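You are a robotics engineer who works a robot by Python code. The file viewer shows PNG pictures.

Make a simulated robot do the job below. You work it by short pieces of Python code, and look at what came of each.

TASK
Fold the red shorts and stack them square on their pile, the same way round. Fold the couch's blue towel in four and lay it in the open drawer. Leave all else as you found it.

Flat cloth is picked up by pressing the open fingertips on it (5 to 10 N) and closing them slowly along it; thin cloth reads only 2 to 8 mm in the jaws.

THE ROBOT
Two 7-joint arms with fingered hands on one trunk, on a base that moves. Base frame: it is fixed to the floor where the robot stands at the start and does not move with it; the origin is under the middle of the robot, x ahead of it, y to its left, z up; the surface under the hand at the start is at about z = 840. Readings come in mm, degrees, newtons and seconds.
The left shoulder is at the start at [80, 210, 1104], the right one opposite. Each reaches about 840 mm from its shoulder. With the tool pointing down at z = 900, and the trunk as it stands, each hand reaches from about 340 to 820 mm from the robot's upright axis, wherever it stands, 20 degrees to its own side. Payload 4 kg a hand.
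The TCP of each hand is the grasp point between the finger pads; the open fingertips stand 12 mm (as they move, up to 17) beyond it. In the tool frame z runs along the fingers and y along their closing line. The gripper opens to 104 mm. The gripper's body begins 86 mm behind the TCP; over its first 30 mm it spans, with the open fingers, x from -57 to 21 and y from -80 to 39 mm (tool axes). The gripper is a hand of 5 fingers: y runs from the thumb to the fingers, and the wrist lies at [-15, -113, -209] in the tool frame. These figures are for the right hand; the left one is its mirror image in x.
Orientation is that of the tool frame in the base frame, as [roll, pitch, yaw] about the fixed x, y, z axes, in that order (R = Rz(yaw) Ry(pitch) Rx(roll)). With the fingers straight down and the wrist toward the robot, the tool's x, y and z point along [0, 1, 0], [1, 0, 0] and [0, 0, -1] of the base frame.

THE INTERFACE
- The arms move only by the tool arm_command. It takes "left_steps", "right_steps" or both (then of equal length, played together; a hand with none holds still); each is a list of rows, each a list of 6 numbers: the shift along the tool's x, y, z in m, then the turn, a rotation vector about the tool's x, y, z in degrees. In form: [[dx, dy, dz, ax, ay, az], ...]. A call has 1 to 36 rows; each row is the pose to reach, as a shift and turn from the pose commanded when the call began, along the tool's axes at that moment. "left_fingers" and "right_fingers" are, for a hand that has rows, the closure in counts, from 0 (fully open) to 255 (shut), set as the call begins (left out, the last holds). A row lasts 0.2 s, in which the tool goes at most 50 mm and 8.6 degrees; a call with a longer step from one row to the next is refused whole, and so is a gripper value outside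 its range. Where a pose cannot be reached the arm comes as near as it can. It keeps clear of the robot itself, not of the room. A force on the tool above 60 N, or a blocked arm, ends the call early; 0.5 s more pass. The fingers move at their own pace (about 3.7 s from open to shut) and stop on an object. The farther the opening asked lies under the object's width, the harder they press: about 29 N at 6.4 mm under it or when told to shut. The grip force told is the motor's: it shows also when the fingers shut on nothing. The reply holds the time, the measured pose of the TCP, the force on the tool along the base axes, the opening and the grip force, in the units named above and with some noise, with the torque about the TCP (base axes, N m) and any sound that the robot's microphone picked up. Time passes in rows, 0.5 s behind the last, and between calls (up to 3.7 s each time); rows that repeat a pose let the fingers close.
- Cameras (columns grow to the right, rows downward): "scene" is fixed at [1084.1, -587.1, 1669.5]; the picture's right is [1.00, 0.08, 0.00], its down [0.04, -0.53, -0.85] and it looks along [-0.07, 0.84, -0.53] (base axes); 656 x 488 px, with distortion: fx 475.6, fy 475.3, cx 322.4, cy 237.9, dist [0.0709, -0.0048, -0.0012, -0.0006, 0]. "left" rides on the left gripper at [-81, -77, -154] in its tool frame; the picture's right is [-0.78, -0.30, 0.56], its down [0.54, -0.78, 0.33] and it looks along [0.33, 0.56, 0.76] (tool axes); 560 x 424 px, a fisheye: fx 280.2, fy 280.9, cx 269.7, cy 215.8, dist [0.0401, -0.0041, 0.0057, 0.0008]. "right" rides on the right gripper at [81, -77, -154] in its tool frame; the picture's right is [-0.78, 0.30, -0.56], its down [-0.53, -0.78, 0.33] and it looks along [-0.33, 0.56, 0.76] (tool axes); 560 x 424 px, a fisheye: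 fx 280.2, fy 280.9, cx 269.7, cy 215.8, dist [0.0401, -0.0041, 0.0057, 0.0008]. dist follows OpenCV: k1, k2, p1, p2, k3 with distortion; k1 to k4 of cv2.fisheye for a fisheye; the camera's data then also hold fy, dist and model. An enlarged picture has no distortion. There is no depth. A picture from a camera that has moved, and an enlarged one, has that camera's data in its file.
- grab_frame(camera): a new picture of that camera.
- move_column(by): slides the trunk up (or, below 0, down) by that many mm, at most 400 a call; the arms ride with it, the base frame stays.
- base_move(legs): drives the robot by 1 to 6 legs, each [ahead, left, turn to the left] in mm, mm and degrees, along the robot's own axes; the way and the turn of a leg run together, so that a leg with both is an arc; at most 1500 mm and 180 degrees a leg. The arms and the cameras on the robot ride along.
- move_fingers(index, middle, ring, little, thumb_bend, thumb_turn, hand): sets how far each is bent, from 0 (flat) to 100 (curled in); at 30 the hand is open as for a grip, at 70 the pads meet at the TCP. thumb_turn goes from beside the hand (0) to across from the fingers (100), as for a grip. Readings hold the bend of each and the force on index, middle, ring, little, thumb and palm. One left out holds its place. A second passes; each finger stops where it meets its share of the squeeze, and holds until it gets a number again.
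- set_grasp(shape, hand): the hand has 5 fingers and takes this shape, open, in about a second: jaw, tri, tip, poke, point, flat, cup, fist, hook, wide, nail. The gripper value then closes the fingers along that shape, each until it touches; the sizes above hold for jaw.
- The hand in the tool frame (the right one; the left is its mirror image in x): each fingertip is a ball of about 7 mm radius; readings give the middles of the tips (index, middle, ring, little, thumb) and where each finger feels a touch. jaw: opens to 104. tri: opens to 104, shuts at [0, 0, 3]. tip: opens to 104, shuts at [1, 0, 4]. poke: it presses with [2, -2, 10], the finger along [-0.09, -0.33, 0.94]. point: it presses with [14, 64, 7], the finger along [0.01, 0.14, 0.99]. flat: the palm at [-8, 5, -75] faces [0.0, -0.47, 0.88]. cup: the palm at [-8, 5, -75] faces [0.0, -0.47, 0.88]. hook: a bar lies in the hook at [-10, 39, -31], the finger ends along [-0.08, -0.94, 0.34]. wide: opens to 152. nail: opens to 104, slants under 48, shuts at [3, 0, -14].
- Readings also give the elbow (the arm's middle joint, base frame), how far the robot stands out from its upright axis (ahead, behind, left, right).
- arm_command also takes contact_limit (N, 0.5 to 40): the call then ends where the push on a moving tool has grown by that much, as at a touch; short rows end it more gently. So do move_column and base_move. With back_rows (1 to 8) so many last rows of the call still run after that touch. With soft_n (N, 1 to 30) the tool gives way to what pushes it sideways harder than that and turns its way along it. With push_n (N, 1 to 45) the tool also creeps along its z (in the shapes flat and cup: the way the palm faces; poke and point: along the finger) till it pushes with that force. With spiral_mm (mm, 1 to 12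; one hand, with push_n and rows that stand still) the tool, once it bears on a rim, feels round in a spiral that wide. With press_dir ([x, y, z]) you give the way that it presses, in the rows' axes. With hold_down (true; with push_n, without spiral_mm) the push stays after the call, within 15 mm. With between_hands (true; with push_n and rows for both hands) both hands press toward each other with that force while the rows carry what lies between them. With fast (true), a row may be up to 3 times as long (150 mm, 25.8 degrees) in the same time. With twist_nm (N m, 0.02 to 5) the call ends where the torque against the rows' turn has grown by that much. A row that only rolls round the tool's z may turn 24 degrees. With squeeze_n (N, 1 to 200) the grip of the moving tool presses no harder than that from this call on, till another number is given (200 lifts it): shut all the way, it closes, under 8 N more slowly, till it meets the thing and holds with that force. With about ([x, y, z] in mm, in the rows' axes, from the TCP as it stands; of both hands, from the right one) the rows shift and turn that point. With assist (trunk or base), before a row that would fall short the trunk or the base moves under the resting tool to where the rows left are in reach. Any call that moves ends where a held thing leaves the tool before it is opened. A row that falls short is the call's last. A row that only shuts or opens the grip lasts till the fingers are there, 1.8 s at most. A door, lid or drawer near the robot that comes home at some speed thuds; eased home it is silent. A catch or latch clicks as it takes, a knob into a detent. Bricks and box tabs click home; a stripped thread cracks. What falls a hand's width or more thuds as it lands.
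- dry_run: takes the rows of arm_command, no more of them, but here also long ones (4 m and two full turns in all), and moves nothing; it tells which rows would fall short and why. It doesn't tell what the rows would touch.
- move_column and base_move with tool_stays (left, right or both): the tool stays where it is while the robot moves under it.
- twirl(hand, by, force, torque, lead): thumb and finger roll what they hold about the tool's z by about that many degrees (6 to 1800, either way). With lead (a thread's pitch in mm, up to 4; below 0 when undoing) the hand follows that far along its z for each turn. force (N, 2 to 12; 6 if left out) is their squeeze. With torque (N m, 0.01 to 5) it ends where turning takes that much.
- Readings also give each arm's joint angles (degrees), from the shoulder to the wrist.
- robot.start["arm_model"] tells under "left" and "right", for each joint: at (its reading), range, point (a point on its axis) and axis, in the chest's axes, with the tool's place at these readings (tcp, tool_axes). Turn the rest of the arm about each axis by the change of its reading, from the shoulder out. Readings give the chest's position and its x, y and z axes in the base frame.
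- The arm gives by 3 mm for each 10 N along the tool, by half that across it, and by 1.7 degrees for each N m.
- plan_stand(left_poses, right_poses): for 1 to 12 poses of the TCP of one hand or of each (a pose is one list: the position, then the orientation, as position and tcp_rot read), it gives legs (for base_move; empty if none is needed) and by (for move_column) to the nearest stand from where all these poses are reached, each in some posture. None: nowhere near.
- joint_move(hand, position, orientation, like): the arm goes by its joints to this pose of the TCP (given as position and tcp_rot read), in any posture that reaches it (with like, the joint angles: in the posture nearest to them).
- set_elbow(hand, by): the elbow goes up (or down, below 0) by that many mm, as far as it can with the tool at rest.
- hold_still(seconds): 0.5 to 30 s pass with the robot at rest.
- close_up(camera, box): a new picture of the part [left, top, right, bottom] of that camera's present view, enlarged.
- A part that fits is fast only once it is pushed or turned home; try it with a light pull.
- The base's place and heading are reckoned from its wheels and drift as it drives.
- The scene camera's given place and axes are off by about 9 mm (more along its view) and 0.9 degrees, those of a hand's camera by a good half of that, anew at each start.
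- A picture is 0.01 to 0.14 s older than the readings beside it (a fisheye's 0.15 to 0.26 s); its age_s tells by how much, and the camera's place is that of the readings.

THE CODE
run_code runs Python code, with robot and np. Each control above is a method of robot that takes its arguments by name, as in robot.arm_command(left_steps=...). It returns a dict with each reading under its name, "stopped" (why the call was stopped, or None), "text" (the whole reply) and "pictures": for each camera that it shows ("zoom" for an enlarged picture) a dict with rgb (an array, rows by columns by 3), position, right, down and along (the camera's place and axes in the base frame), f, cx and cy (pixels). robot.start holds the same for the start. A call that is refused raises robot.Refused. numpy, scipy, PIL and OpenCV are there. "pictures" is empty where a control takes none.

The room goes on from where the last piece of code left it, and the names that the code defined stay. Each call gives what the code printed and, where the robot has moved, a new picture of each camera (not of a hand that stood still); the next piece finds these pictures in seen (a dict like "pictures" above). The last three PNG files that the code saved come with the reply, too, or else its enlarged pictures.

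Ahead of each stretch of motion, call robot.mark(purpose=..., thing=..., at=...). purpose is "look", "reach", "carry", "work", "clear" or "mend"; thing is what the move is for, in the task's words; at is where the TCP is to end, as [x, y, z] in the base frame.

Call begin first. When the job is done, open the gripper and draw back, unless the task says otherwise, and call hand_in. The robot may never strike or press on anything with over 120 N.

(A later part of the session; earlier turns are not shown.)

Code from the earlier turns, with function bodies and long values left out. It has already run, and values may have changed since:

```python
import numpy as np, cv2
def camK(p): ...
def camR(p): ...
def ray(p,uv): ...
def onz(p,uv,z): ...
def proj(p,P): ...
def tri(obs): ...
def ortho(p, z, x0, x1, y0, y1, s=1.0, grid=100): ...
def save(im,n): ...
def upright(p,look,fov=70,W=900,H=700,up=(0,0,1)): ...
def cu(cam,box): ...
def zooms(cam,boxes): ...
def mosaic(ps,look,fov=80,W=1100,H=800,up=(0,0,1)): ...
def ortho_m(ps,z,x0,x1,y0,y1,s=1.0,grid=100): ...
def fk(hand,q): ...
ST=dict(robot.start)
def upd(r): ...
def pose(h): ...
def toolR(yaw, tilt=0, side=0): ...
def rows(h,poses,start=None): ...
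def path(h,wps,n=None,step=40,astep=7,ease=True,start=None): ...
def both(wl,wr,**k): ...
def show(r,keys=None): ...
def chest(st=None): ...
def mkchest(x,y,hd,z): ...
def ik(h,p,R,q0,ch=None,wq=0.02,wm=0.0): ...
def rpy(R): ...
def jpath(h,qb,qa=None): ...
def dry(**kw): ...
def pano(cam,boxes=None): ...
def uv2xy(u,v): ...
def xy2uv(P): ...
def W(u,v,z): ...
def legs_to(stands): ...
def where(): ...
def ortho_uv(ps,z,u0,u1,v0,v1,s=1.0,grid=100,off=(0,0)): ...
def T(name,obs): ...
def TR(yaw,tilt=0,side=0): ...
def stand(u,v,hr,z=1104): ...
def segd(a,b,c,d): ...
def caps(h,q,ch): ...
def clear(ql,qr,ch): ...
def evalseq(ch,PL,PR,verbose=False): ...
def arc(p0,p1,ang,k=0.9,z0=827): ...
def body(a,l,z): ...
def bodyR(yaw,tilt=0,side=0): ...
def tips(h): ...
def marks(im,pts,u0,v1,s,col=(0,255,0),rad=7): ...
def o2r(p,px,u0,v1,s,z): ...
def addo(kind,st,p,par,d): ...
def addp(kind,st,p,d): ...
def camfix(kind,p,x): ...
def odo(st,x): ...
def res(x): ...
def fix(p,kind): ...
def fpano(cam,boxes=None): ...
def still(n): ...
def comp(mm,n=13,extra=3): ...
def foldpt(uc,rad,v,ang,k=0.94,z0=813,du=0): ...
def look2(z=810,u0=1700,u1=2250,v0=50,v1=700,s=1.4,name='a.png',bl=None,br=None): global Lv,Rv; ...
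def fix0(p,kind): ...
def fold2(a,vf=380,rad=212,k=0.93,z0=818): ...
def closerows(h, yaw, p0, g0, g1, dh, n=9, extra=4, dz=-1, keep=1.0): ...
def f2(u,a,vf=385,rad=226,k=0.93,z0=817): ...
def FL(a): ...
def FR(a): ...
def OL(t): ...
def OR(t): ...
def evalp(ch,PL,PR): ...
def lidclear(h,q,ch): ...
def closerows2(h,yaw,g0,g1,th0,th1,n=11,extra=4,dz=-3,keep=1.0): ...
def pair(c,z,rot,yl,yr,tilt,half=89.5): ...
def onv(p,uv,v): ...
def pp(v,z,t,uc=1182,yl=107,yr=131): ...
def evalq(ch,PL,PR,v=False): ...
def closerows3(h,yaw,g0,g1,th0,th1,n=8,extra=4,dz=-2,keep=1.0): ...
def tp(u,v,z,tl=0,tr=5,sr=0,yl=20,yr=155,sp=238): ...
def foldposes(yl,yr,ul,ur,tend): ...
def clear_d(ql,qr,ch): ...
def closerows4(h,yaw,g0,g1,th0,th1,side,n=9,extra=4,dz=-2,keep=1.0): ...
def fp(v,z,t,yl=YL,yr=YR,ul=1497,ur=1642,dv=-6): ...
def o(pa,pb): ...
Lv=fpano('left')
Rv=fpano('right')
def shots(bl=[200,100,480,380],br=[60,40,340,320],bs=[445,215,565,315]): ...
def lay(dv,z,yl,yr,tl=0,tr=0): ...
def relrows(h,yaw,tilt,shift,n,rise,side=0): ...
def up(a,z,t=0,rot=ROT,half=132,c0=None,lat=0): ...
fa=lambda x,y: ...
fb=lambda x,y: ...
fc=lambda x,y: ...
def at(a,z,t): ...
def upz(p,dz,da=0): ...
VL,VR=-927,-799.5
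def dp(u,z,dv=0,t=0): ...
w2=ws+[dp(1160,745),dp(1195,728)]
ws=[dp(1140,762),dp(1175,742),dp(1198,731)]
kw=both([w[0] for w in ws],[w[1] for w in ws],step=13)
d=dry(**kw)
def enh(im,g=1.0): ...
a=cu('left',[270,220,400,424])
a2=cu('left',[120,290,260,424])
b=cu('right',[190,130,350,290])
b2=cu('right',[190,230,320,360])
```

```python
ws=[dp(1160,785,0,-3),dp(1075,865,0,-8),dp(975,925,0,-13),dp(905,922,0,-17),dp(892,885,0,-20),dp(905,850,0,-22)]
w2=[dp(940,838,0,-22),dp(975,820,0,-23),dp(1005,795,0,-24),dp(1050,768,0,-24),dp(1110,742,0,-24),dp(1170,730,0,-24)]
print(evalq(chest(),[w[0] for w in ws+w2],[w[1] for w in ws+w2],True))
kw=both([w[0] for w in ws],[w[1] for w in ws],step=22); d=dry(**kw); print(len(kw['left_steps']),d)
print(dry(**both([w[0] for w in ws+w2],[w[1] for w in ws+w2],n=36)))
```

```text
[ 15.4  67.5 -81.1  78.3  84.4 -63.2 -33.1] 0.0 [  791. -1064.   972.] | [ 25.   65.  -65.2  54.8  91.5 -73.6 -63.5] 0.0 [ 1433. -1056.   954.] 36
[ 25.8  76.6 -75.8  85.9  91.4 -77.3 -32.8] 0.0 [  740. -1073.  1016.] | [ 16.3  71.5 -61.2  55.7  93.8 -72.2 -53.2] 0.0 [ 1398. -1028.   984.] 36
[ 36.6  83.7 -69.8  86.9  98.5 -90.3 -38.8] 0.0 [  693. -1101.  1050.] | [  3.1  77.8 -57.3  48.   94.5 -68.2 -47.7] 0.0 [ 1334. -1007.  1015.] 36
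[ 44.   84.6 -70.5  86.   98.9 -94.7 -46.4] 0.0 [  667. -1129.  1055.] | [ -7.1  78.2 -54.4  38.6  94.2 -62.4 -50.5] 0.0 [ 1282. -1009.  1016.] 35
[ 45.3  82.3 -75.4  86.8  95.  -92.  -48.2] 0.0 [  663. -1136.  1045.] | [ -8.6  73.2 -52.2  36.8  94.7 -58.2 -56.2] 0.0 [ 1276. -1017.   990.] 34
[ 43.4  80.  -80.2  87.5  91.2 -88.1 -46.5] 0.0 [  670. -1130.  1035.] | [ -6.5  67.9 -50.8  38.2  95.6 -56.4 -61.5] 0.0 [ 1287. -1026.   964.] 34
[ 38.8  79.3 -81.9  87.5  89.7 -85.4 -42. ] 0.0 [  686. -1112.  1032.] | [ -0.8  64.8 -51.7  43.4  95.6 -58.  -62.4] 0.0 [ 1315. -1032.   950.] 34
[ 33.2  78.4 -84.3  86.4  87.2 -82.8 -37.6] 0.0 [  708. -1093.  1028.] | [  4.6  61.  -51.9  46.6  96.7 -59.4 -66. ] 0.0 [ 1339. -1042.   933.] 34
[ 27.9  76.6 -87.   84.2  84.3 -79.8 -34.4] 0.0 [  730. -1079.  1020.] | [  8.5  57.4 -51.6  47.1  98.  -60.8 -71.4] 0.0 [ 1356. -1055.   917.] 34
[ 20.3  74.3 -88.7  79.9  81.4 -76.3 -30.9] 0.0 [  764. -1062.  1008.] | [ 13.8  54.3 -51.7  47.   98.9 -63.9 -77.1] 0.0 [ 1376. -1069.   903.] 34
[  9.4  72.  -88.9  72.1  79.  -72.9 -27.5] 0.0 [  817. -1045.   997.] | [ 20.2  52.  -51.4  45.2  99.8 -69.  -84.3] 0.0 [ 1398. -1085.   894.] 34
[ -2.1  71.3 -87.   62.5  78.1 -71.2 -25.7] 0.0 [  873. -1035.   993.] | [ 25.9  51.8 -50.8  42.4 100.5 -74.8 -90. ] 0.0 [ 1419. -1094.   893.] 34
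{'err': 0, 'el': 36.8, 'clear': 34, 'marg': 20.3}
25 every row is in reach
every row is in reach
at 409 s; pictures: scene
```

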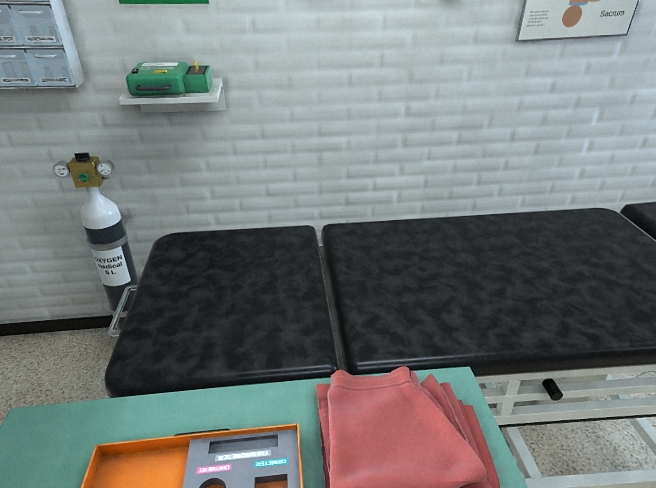

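```python
SEG={'front':(W(915,-998,816),W(1340,-998,816)),'table':(W(700,-708,835),W(1400,-708,835)),'rwall':(W(1323,-990,766),W(1323,-708,766)),'lwall':(W(934,-990,766),W(934,-708,766))}
def envclear():
    out={}
    for h in('left','right'):
        cs=caps(h,np.array(ST[h+'_joint angles']),chest())
        out[h]={k:[round(segd(a,b,*s)-r) for a,b,r in cs] for k,s in SEG.items()}
    return out
print(envclear())
robot.mark(purpose='mend',thing='blue towel',at=[float(a) for a in ws[-1][1][0]])
r=upd(robot.arm_command(**kw)); print(r['stopped']); where(); print(envclear())
a=cu('left',[140,100,464,424]); b=cu('right',[30,100,354,424]); save(np.hstack([a['rgb'],b['rgb']]),'b.png')
```

```text
{'left': {'front': [99, 62, 35, 36, 45], 'table': [322, 186, 161, 165, 192], 'rwall': [466, 244, 107, 82, 205], 'lwall': [148, 112, 177, 206, 200]}, 'right': {'front': [104, 78, 162, 162, 105], 'table': [319, 86, 34, 37, 73], 'rwall': [153, 121, 65, 65, 103], 'lwall': [470, 371, 248, 224, 336]}}
None
robot uv [ 1107. -1389.] 92.9 chest z 1088.5
  left [ 903.6 -925.8  850.1] [-159.2, -0.2, 102.3] F [-0.7, 2.0, -1.3] w 0.0 elbow [  680. -1130.   998.] q [41.8, 73.6, -72.4, 88.0, 84.1, -95.0, -46.2]
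  right [ 902.9 -798.3  847.2] [157.4, 0.1, -85.8] F [0.2, -3.6, 0.0] w 0.0 elbow [ 1286. -1028.   963.] q [-6.1, 67.7, -51.0, 39.1, 95.1, -56.3, -60.9]
{'left': {'front': [263, 212, 105, 35, 182], 'table': [392, 275, 184, 175, 252], 'rwall': [569, 501, 394, 382, 475], 'lwall': [310, 265, 130, 46, 233]}, 'right': {'front': [90, 98, 187, 156, 154], 'table': [283, 136, 73, 49, 131], 'rwall': [143, 151, 280, 352, 328], 'lwall': [346, 228, 112, 44, 191]}}
at 415 s; pictures: scene, right, left, b.png
```

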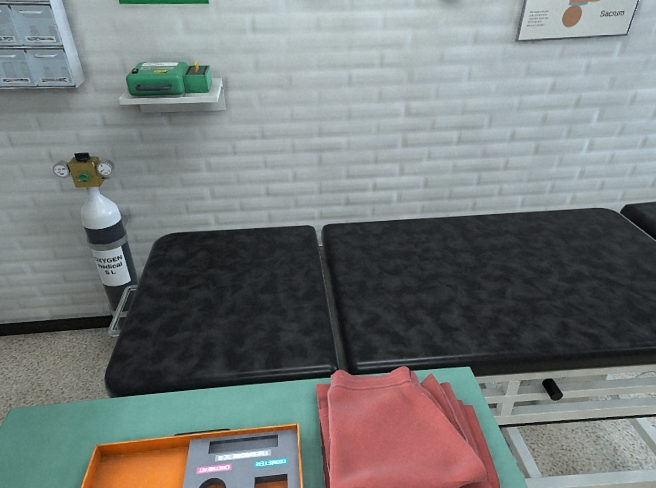

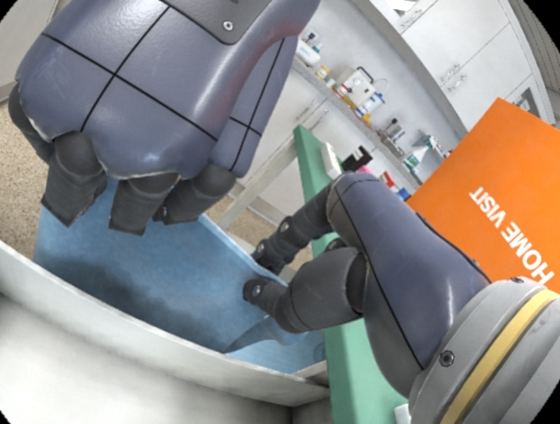

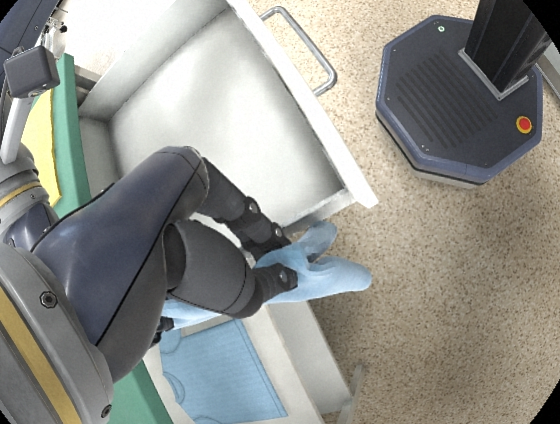

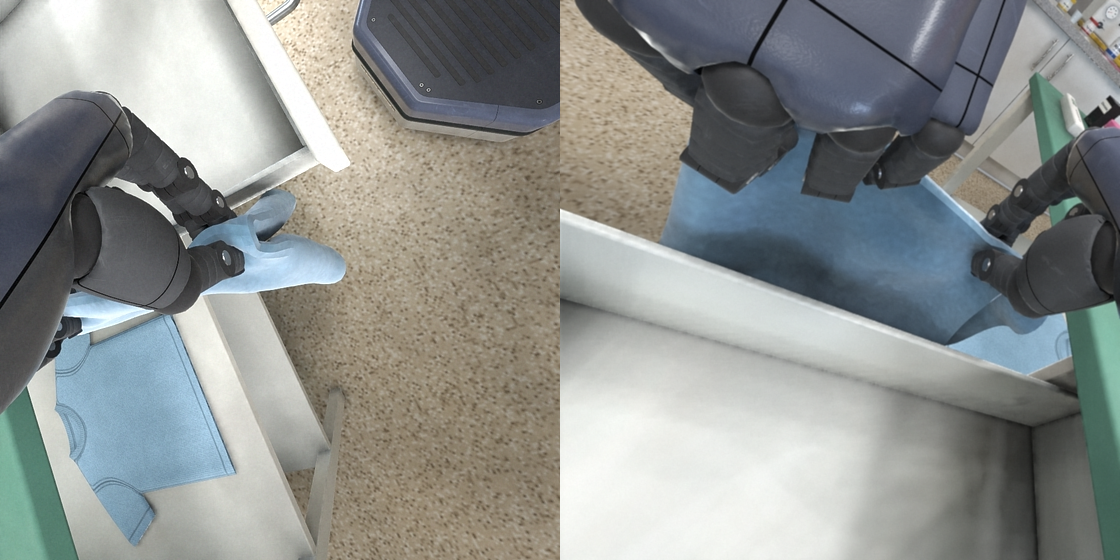

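```python
w2=[dp(940,838,0,-22),dp(975,820,0,-23),dp(1005,797,0,-24),dp(1035,778,0,-24)]
kw=both([w[0] for w in w2],[w[1] for w in w2],step=13); d=dry(**kw); print(len(kw['left_steps']),d)
robot.mark(purpose='carry',thing='blue towel',at=[float(a) for a in dp(1180,730,0,-24)[1][0]])
r=upd(robot.arm_command(**kw)); print(r['stopped']); where(); print(envclear())
a=cu('left',[140,100,464,424]); b=cu('right',[30,100,354,424]); save(np.hstack([a['rgb'],b['rgb']]),'b.png')
```

```text
15 every row is in reach
None
robot uv [ 1107. -1389.] 92.9 chest z 1090.2
  left [1035.4 -927.5  777.3] [-157.2, 0.1, 101.9] F [-0.1, 2.3, -1.3] w 0.0 elbow [  761. -1077.   972.] q [21.8, 67.6, -79.2, 81.9, 73.8, -84.9, -33.3]
  right [1035.5 -799.9  778.4] [155.1, -0.1, -86.3] F [-1.1, -2.7, 0.4] w 0.0 elbow [ 1367. -1070.   903.] q [12.4, 53.9, -49.5, 49.1, 95.9, -63.5, -73.9]
{'left': {'front': [172, 128, 53, 30, 109], 'table': [333, 223, 162, 165, 210], 'rwall': [536, 346, 241, 239, 320], 'lwall': [222, 181, 109, 59, 180]}, 'right': {'front': [56, 40, 161, 155, 101], 'table': [309, 79, 39, 41, 82], 'rwall': [104, 90, 134, 200, 173], 'lwall': [403, 281, 134, 59, 235]}}
at 420 s; pictures: scene, right, left, b.png
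```

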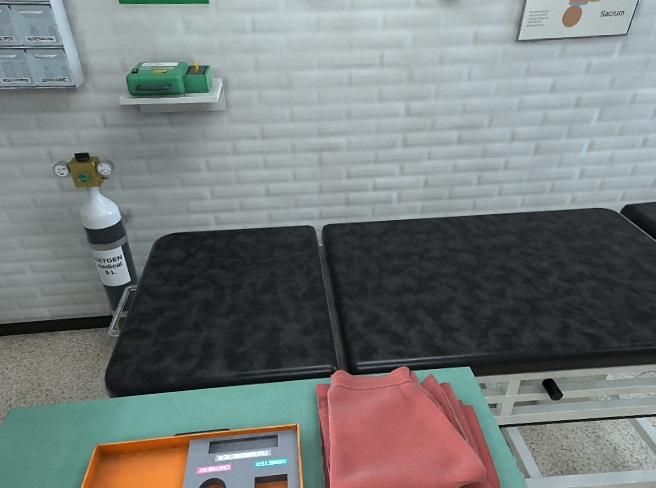

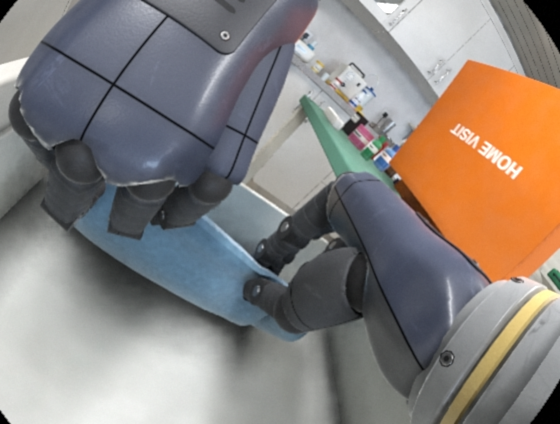

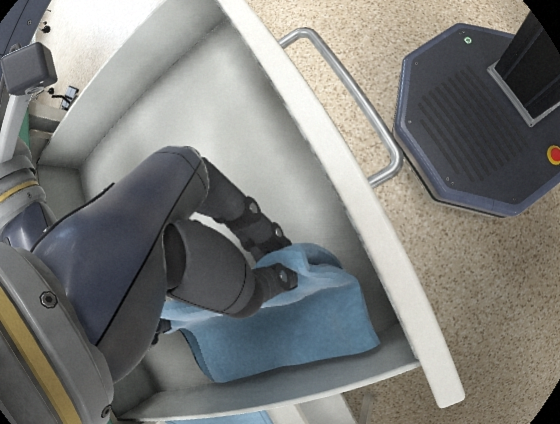

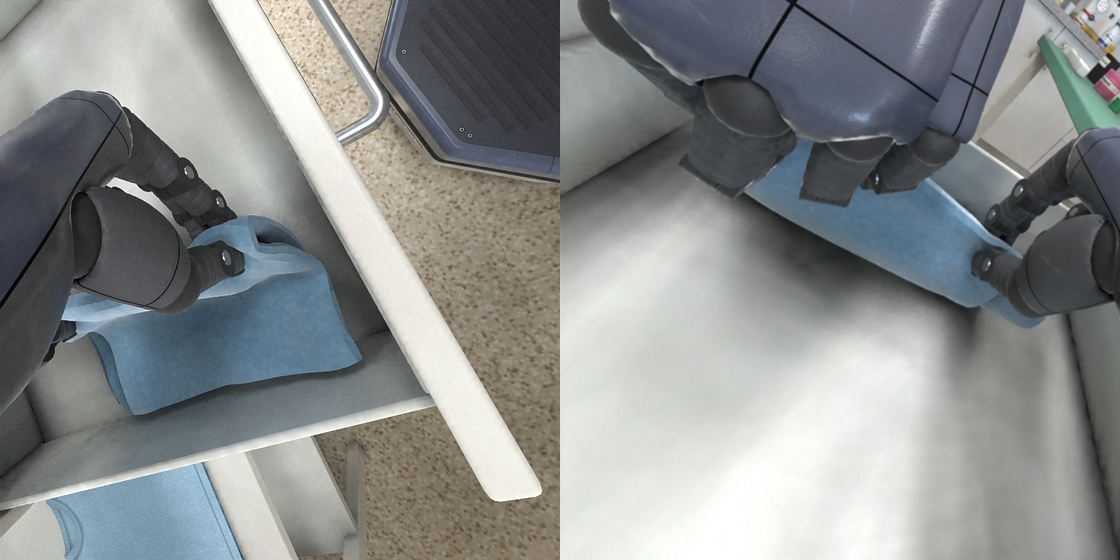

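```python
look2(706,900,1150,-1010,-700,2.4)
a=cu('left',[270,220,400,380]); a2=cu('left',[150,290,260,400]); b=cu('right',[200,240,330,370])
save(np.hstack([cv2.resize(enh(x['rgb']),(560,560)) for x in (a,a2,b)]),'b.png')
print([xy2uv(p['position']).round() for p in (Lv[0],Rv[0])])
```

```text
[array([ 1025., -1005.,   942.]), array([1159., -892.,  890.])]
at 420 s; pictures: a.png, b.png
```

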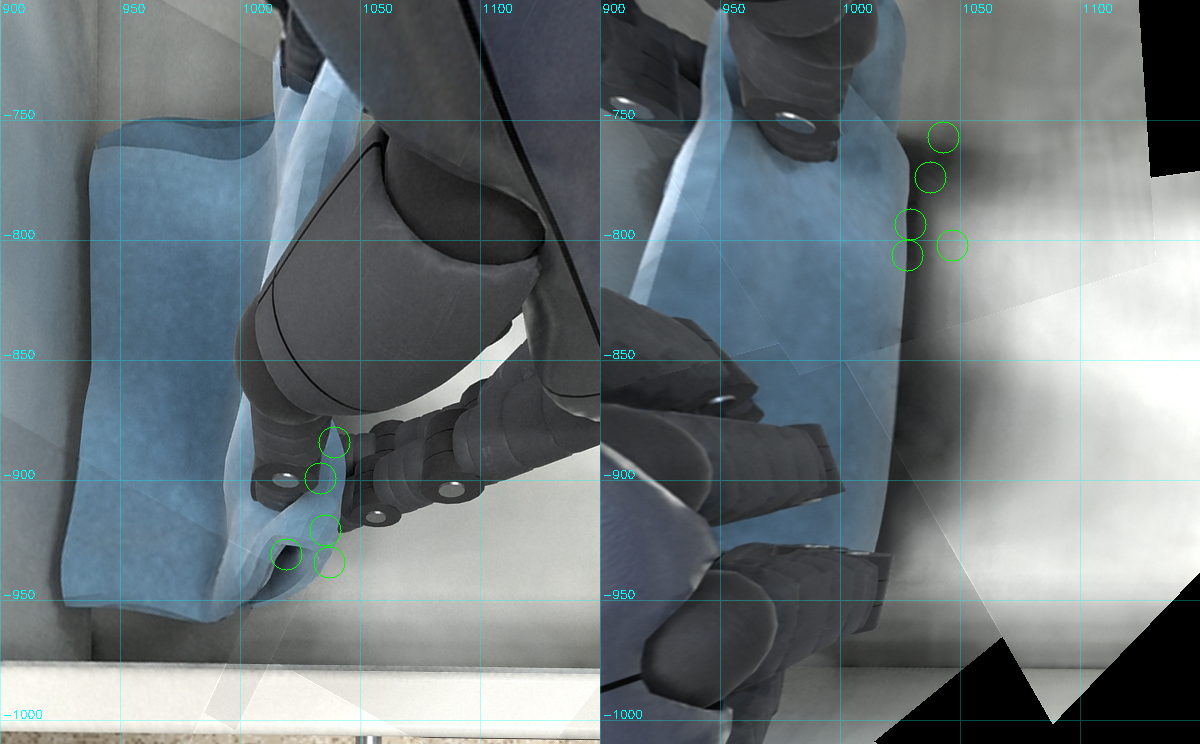

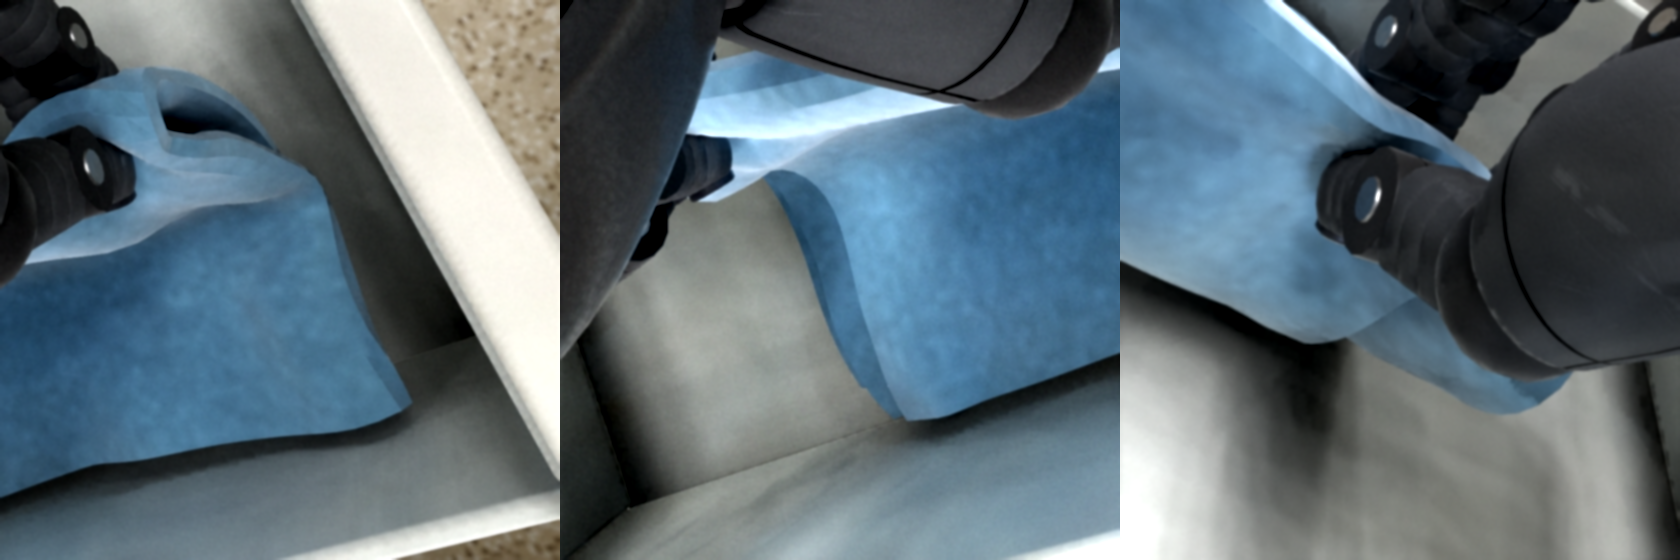

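```python
w2=[dp(1095,772,0,-22),dp(1145,750,0,-20),dp(1182,729,0,-20)]
kw=both([w[0] for w in w2],[w[1] for w in w2],step=14); d=dry(**kw); print(len(kw['left_steps']),d)
r=upd(robot.arm_command(**kw)); print(r['stopped']); where(); print(envclear())
look2(712,980,1330,-1030,-680,1.9)
a=cu('left',[140,100,464,424]); b=cu('right',[90,100,414,424]); save(np.hstack([a['rgb'],b['rgb']]),'b.png')
```

```text
14 every row is in reach
None
robot uv [ 1107. -1389.] 92.9 chest z 1089.4
  left [1183.  -926.9  728.4] [-160.6, 0.1, 102.5] F [0.6, 3.7, -1.2] w 0.0 elbow [  874. -1049.   963.] q [-2.7, 65.8, -78.3, 63.0, 71.2, -72.9, -27.1]
  right [1182.3 -799.2  729.1] [158.6, 0.1, -85.6] F [-1.2, -3.2, -0.1] w 0.0 elbow [ 1419. -1097.   894.] q [26.7, 51.8, -49.2, 44.4, 95.2, -76.4, -87.5]
{'left': {'front': [100, 96, 38, 39, 61], 'table': [303, 193, 158, 161, 192], 'rwall': [431, 214, 91, 88, 179], 'lwall': [153, 147, 217, 209, 243]}, 'right': {'front': [89, 44, 157, 162, 85], 'table': [333, 57, 37, 46, 68], 'rwall': [133, 74, 32, 51, 56], 'lwall': [455, 397, 257, 208, 354]}}
at 423 s; pictures: scene, right, left, a.png, b.png
```

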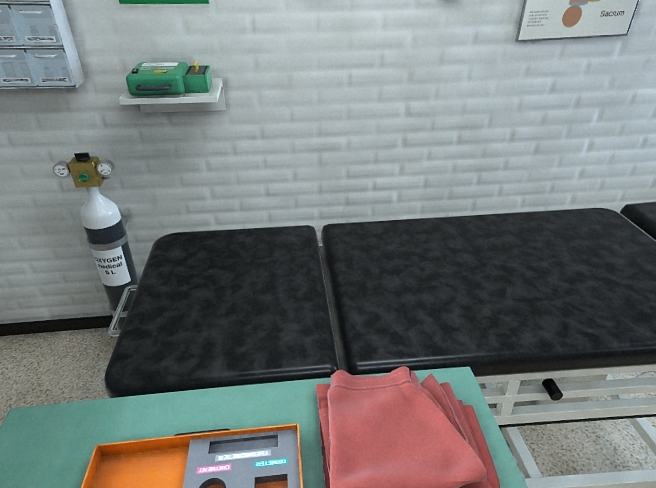

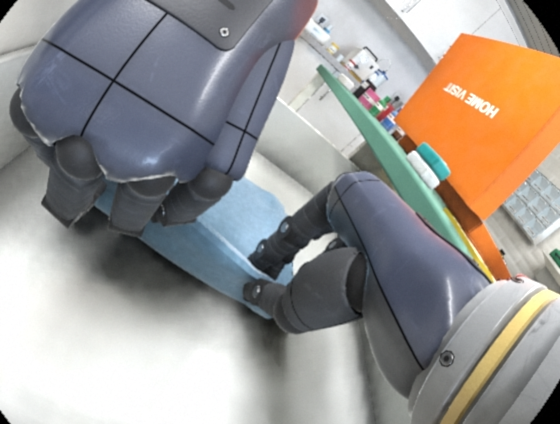

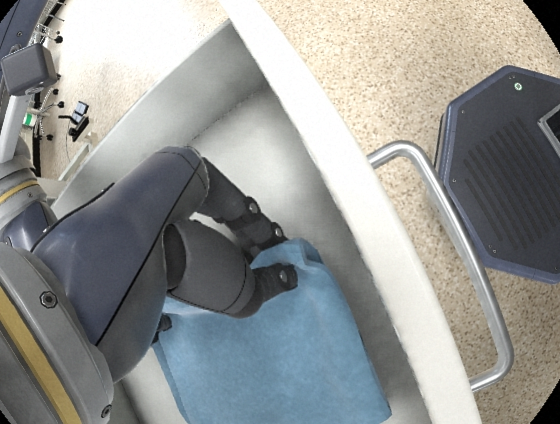

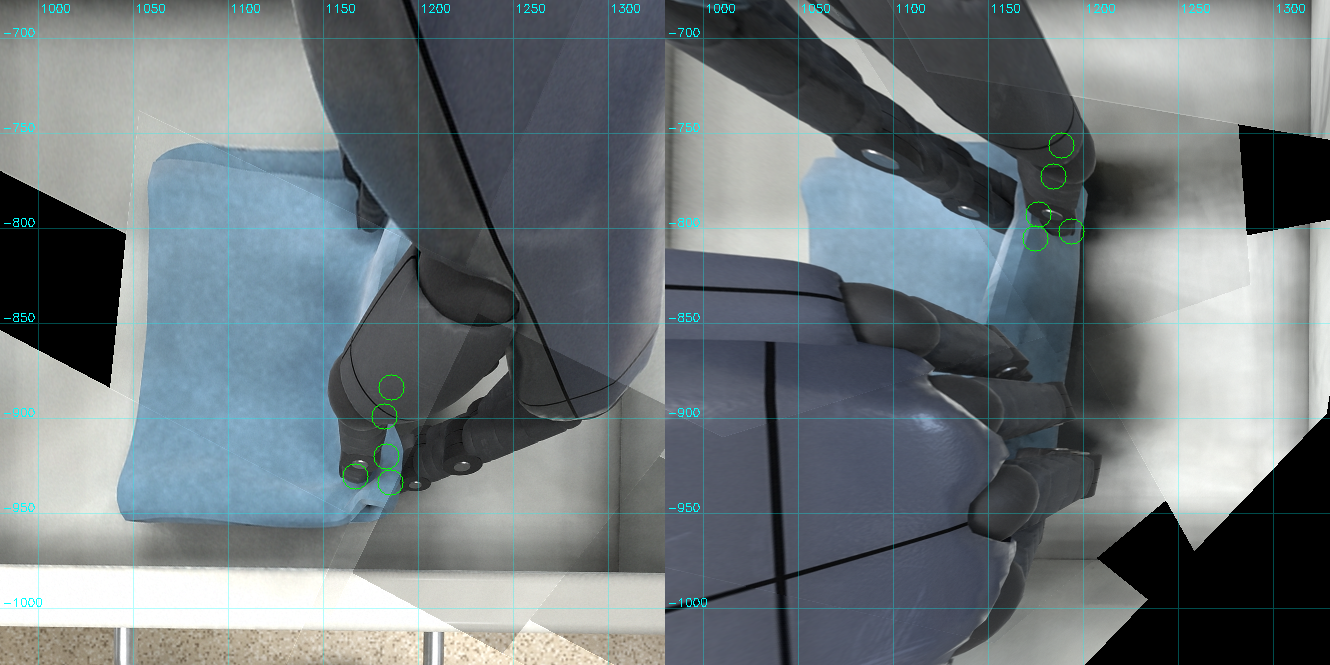

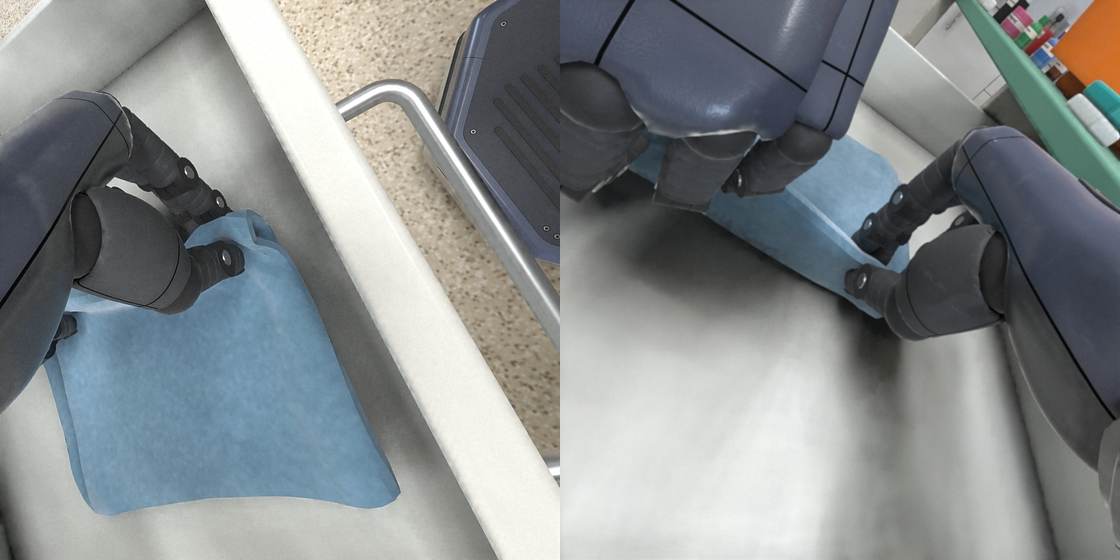

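```python
seq=[(1183,729,-20),(1185,729,-19),(1187,729,-18),(1190,729,-17),(1193,729,-16),(1196,730,-15),(1199,731,-14),(1202,732,-13),(1204,734,-12),(1205,742,-10),(1204,754,-8),(1202,768,-6)]
ws=[dp(u,z,0,t) for u,z,t in seq]
kw=dict(left_steps=rows('left',[w[0] for w in ws]),right_steps=rows('right',[w[1] for w in ws])); d=dry(**kw); print(d)
robot.mark(purpose='clear',thing='blue towel',at=[float(a) for a in dp(1190,900)[1][0]])
r=upd(robot.arm_command(left_fingers=125,right_fingers=125,**kw)); print(r['stopped']); where(); print(envclear())
look2(712,980,1330,-1030,-680,1.9)
a=cu('left',[140,100,464,424]); b=cu('right',[90,100,414,424]); save(np.hstack([a['rgb'],b['rgb']]),'b.png')
```

```text
every row is in reach
None
robot uv [ 1107. -1389.] 92.9 chest z 1089.6
  left [1200.8 -927.1  767.6] [-174.9, 0.1, 102.3] F [0.7, -0.5, -2.2] w 53.2 elbow [  843. -1062.   945.] q [4.1, 62.4, -72.5, 71.5, 73.7, -68.0, -30.4]
  right [1201.5 -798.7  768.1] [173.1, 0.1, -85.8] F [0.3, 1.6, 0.4] w 53.5 elbow [ 1438. -1080.   926.] q [28.7, 59.1, -56.3, 53.8, 86.9, -78.7, -71.3]
{'left': {'front': [100, 91, 46, 32, 87], 'table': [310, 210, 161, 164, 204], 'rwall': [455, 256, 115, 76, 215], 'lwall': [152, 142, 218, 222, 241]}, 'right': {'front': [109, 88, 166, 158, 121], 'table': [324, 104, 39, 40, 92], 'rwall': [157, 139, 78, 69, 125], 'lwall': [475, 401, 266, 224, 361]}}
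at 426 s; pictures: scene, right, left, a.png, b.png
```

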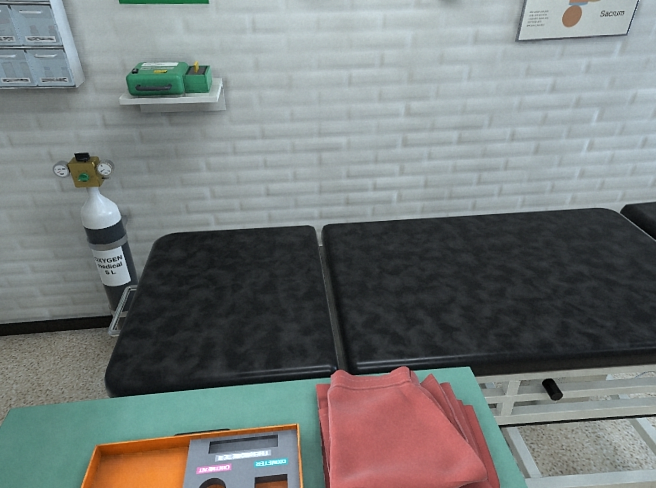

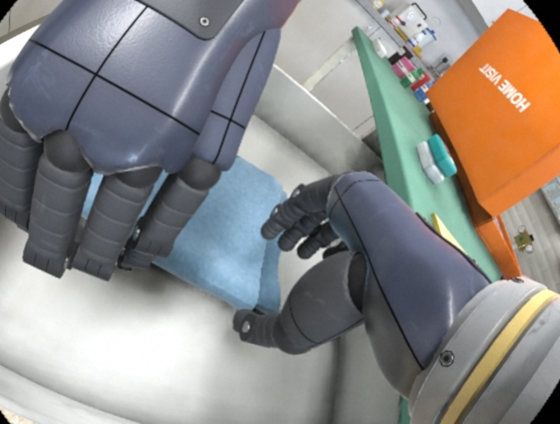

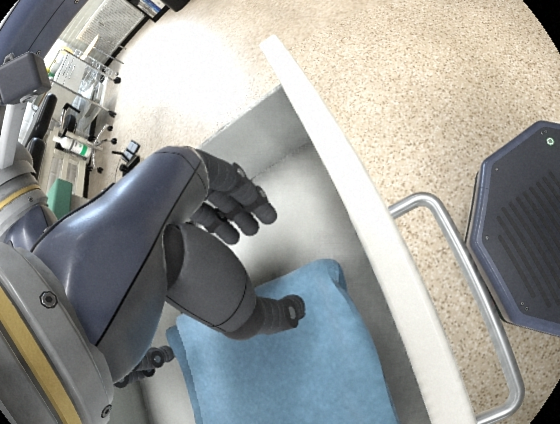

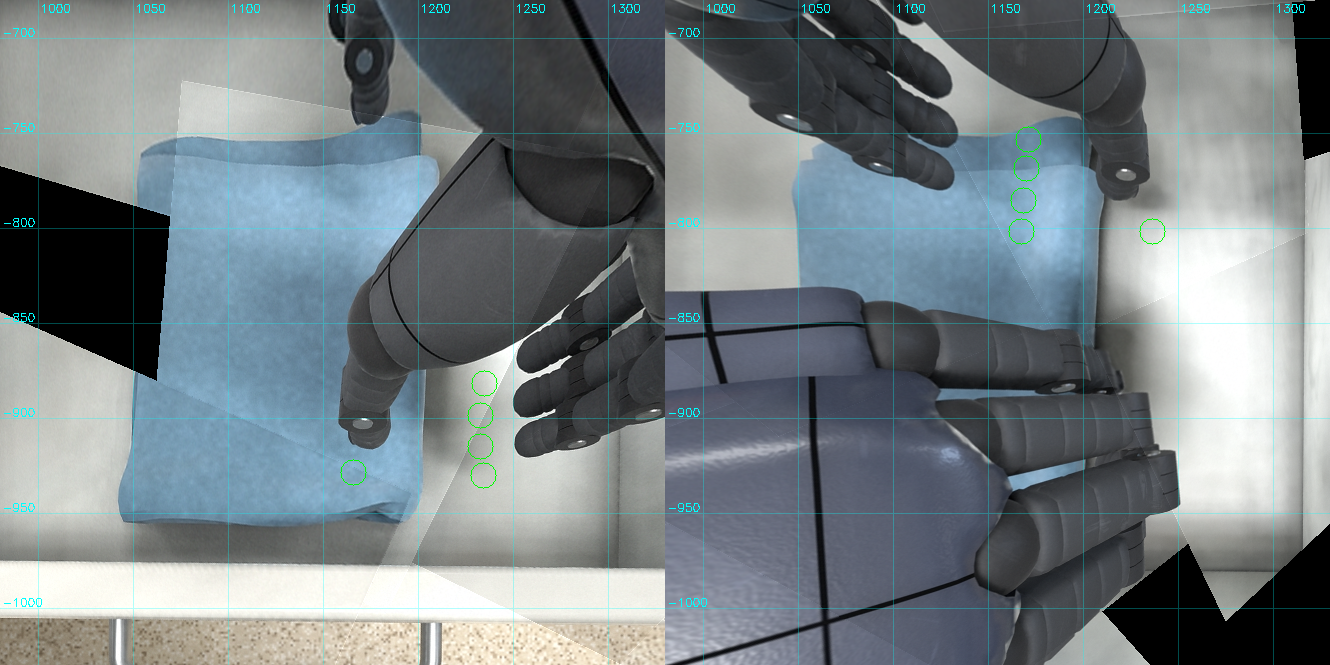

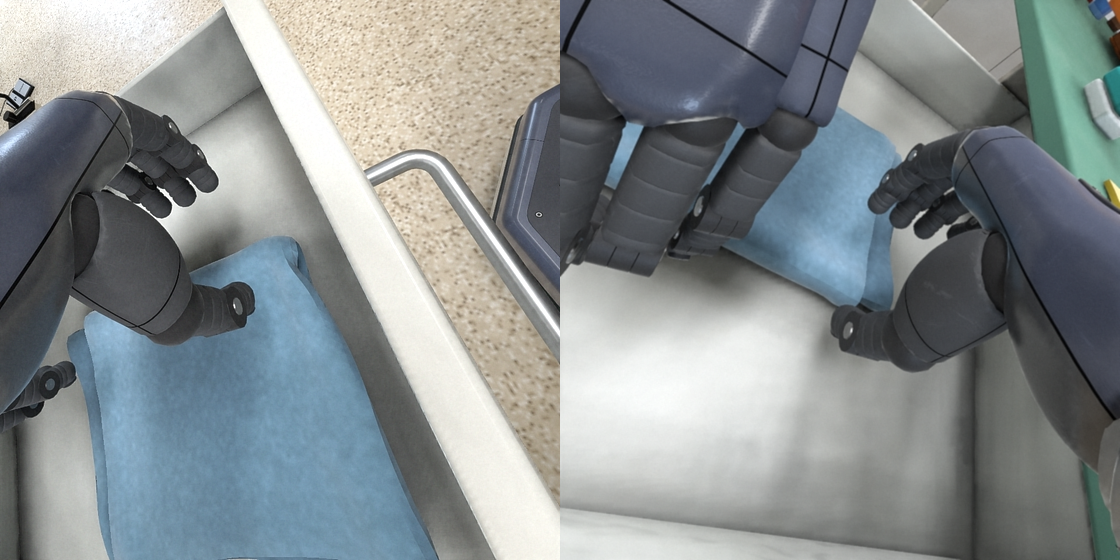

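```python
wl=[(W(1195,-927,850),TR(8,0)),(W(1120,-930,940),TR(30,0)),(W(1000,-930,985),TR(55,0))]
wr=[(W(1203,-802,850),TR(172,0)),(W(1240,-840,945),TR(150,0)),(W(1280,-900,985),TR(128,0))]
n=20; pl=path('left',wl,n=n); pr=path('right',wr,n=n); print(evalq(chest(),pl[::2],pr[::2]))
kw=dict(left_steps=rows('left',pl),right_steps=rows('right',pr)); d=dry(**kw); print(d)
if d.startswith('every'):
    robot.mark(purpose='clear',thing='blue towel',at=[float(a) for a in wr[-1][0]])
    r=upd(robot.arm_command(left_fingers=0,right_fingers=0,**kw)); print(r['stopped']); where()
    look2(712,900,1350,-1030,-660,1.5)
```

```text
{'err': 0, 'el': 54.8, 'clear': 33, 'marg': 30.9}
every row is in reach
None
robot uv [ 1107. -1389.] 92.9 chest z 1089.9
  left [ 999.9 -931.5  984.9] [179.8, 0.1, 154.1] F [0.4, 1.7, -1.0] w 96.9 elbow [  693. -1107.  1019.] q [37.1, 78.5, -55.9, 108.1, 71.5, -92.0, 23.4]
  right [1280.1 -900.   985.3] [-179.9, 0.0, -132.9] F [-0.5, 0.5, -0.1] w 96.9 elbow [ 1537. -1122.   996.] q [51.4, 74.2, -50.6, 104.1, 76.0, -94.5, 6.3]
at 439 s; pictures: scene, right, left, a.png
```

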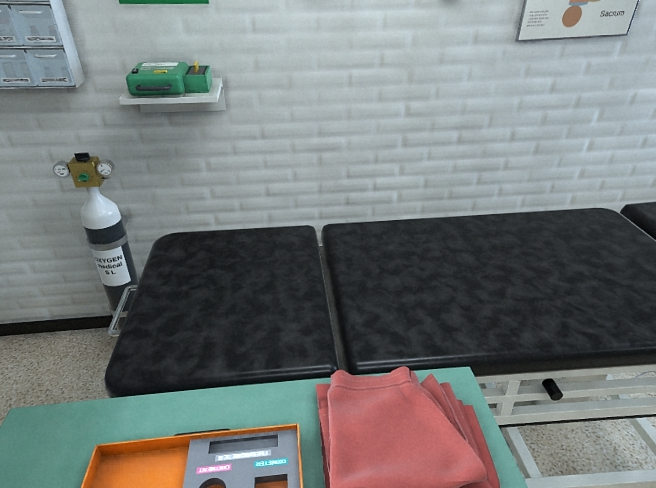

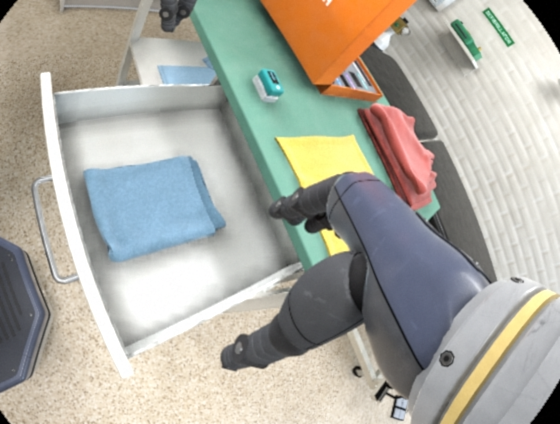

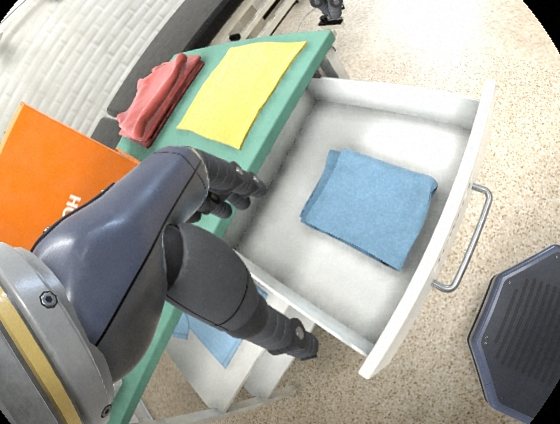

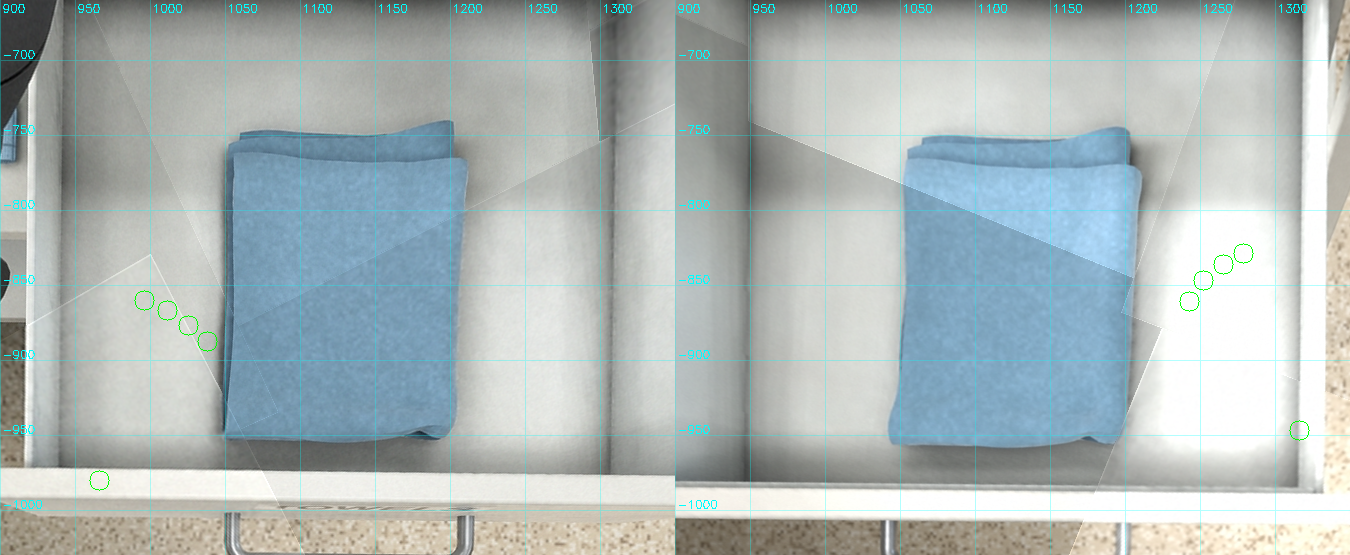

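```python
s0=robot.start['pictures']['scene']['rgb']; s1=robot.grab_frame(camera='scene')['pictures']['scene']['rgb']
save(np.hstack([s0,s1]),'a.png')
a=cu('left',[100,30,230,160]); b=cu('right',[335,90,465,220]); c=cu('scene',[300,350,500,488])
save(np.hstack([cv2.resize(a['rgb'],(520,520)),cv2.resize(b['rgb'],(520,520)),cv2.resize(c['rgb'],(750,520))]),'b.png')
```

```text
at 442 s; pictures: a.png, b.png
```

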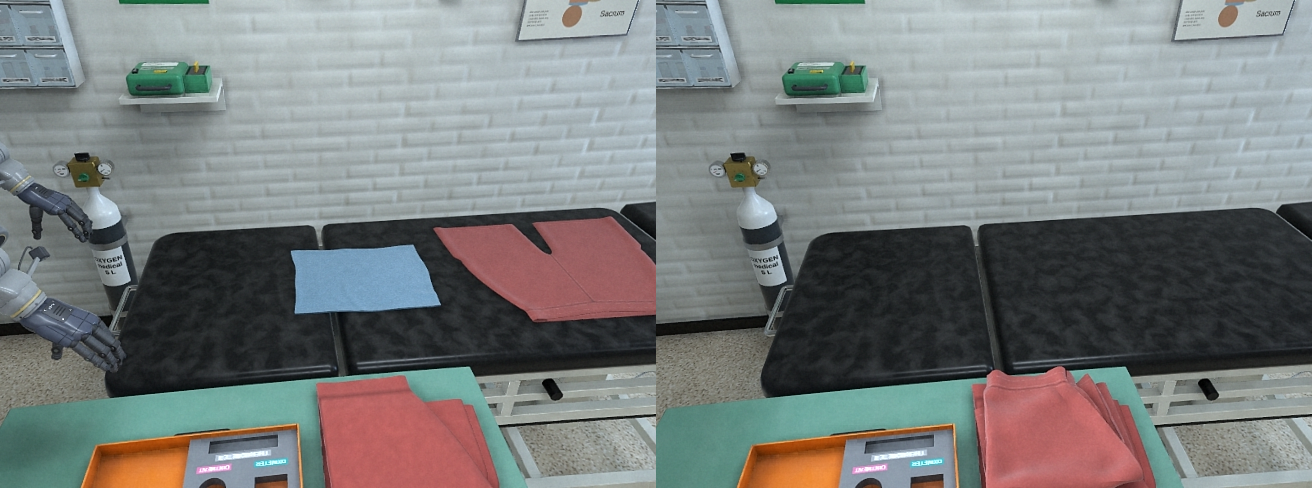

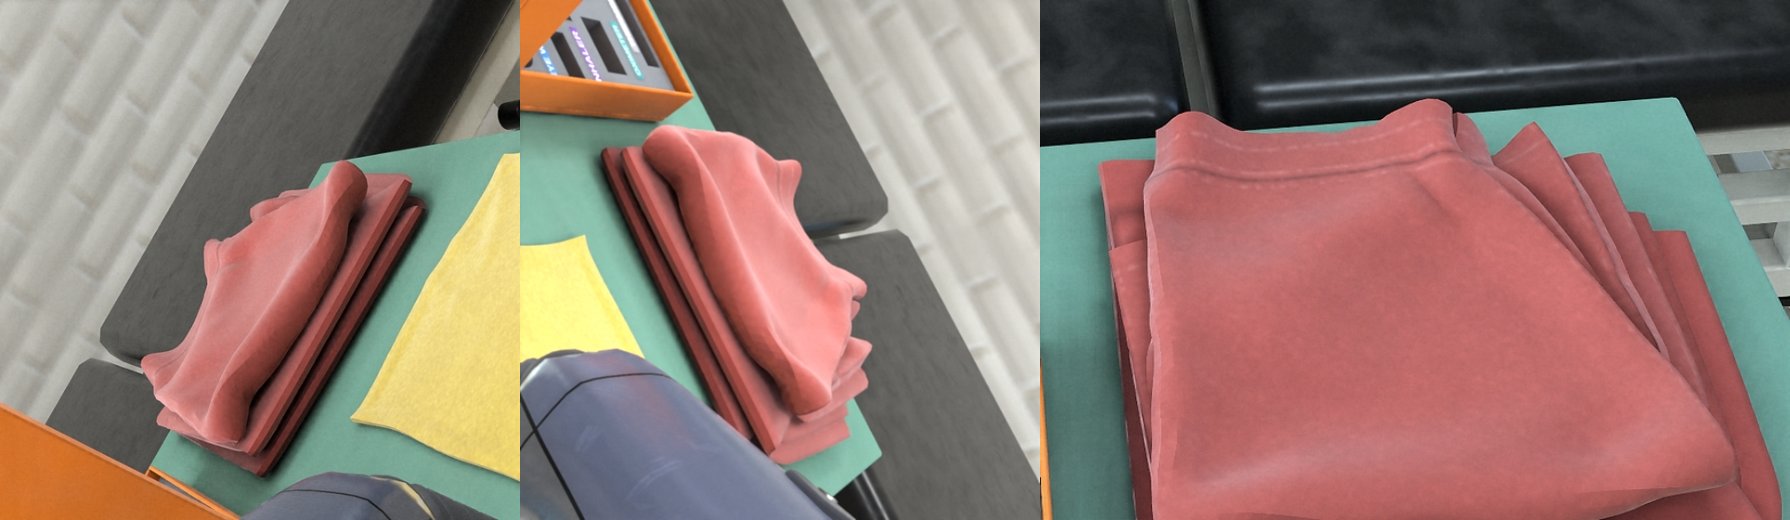

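Request:
hand_in()

```text
Handed in.
```

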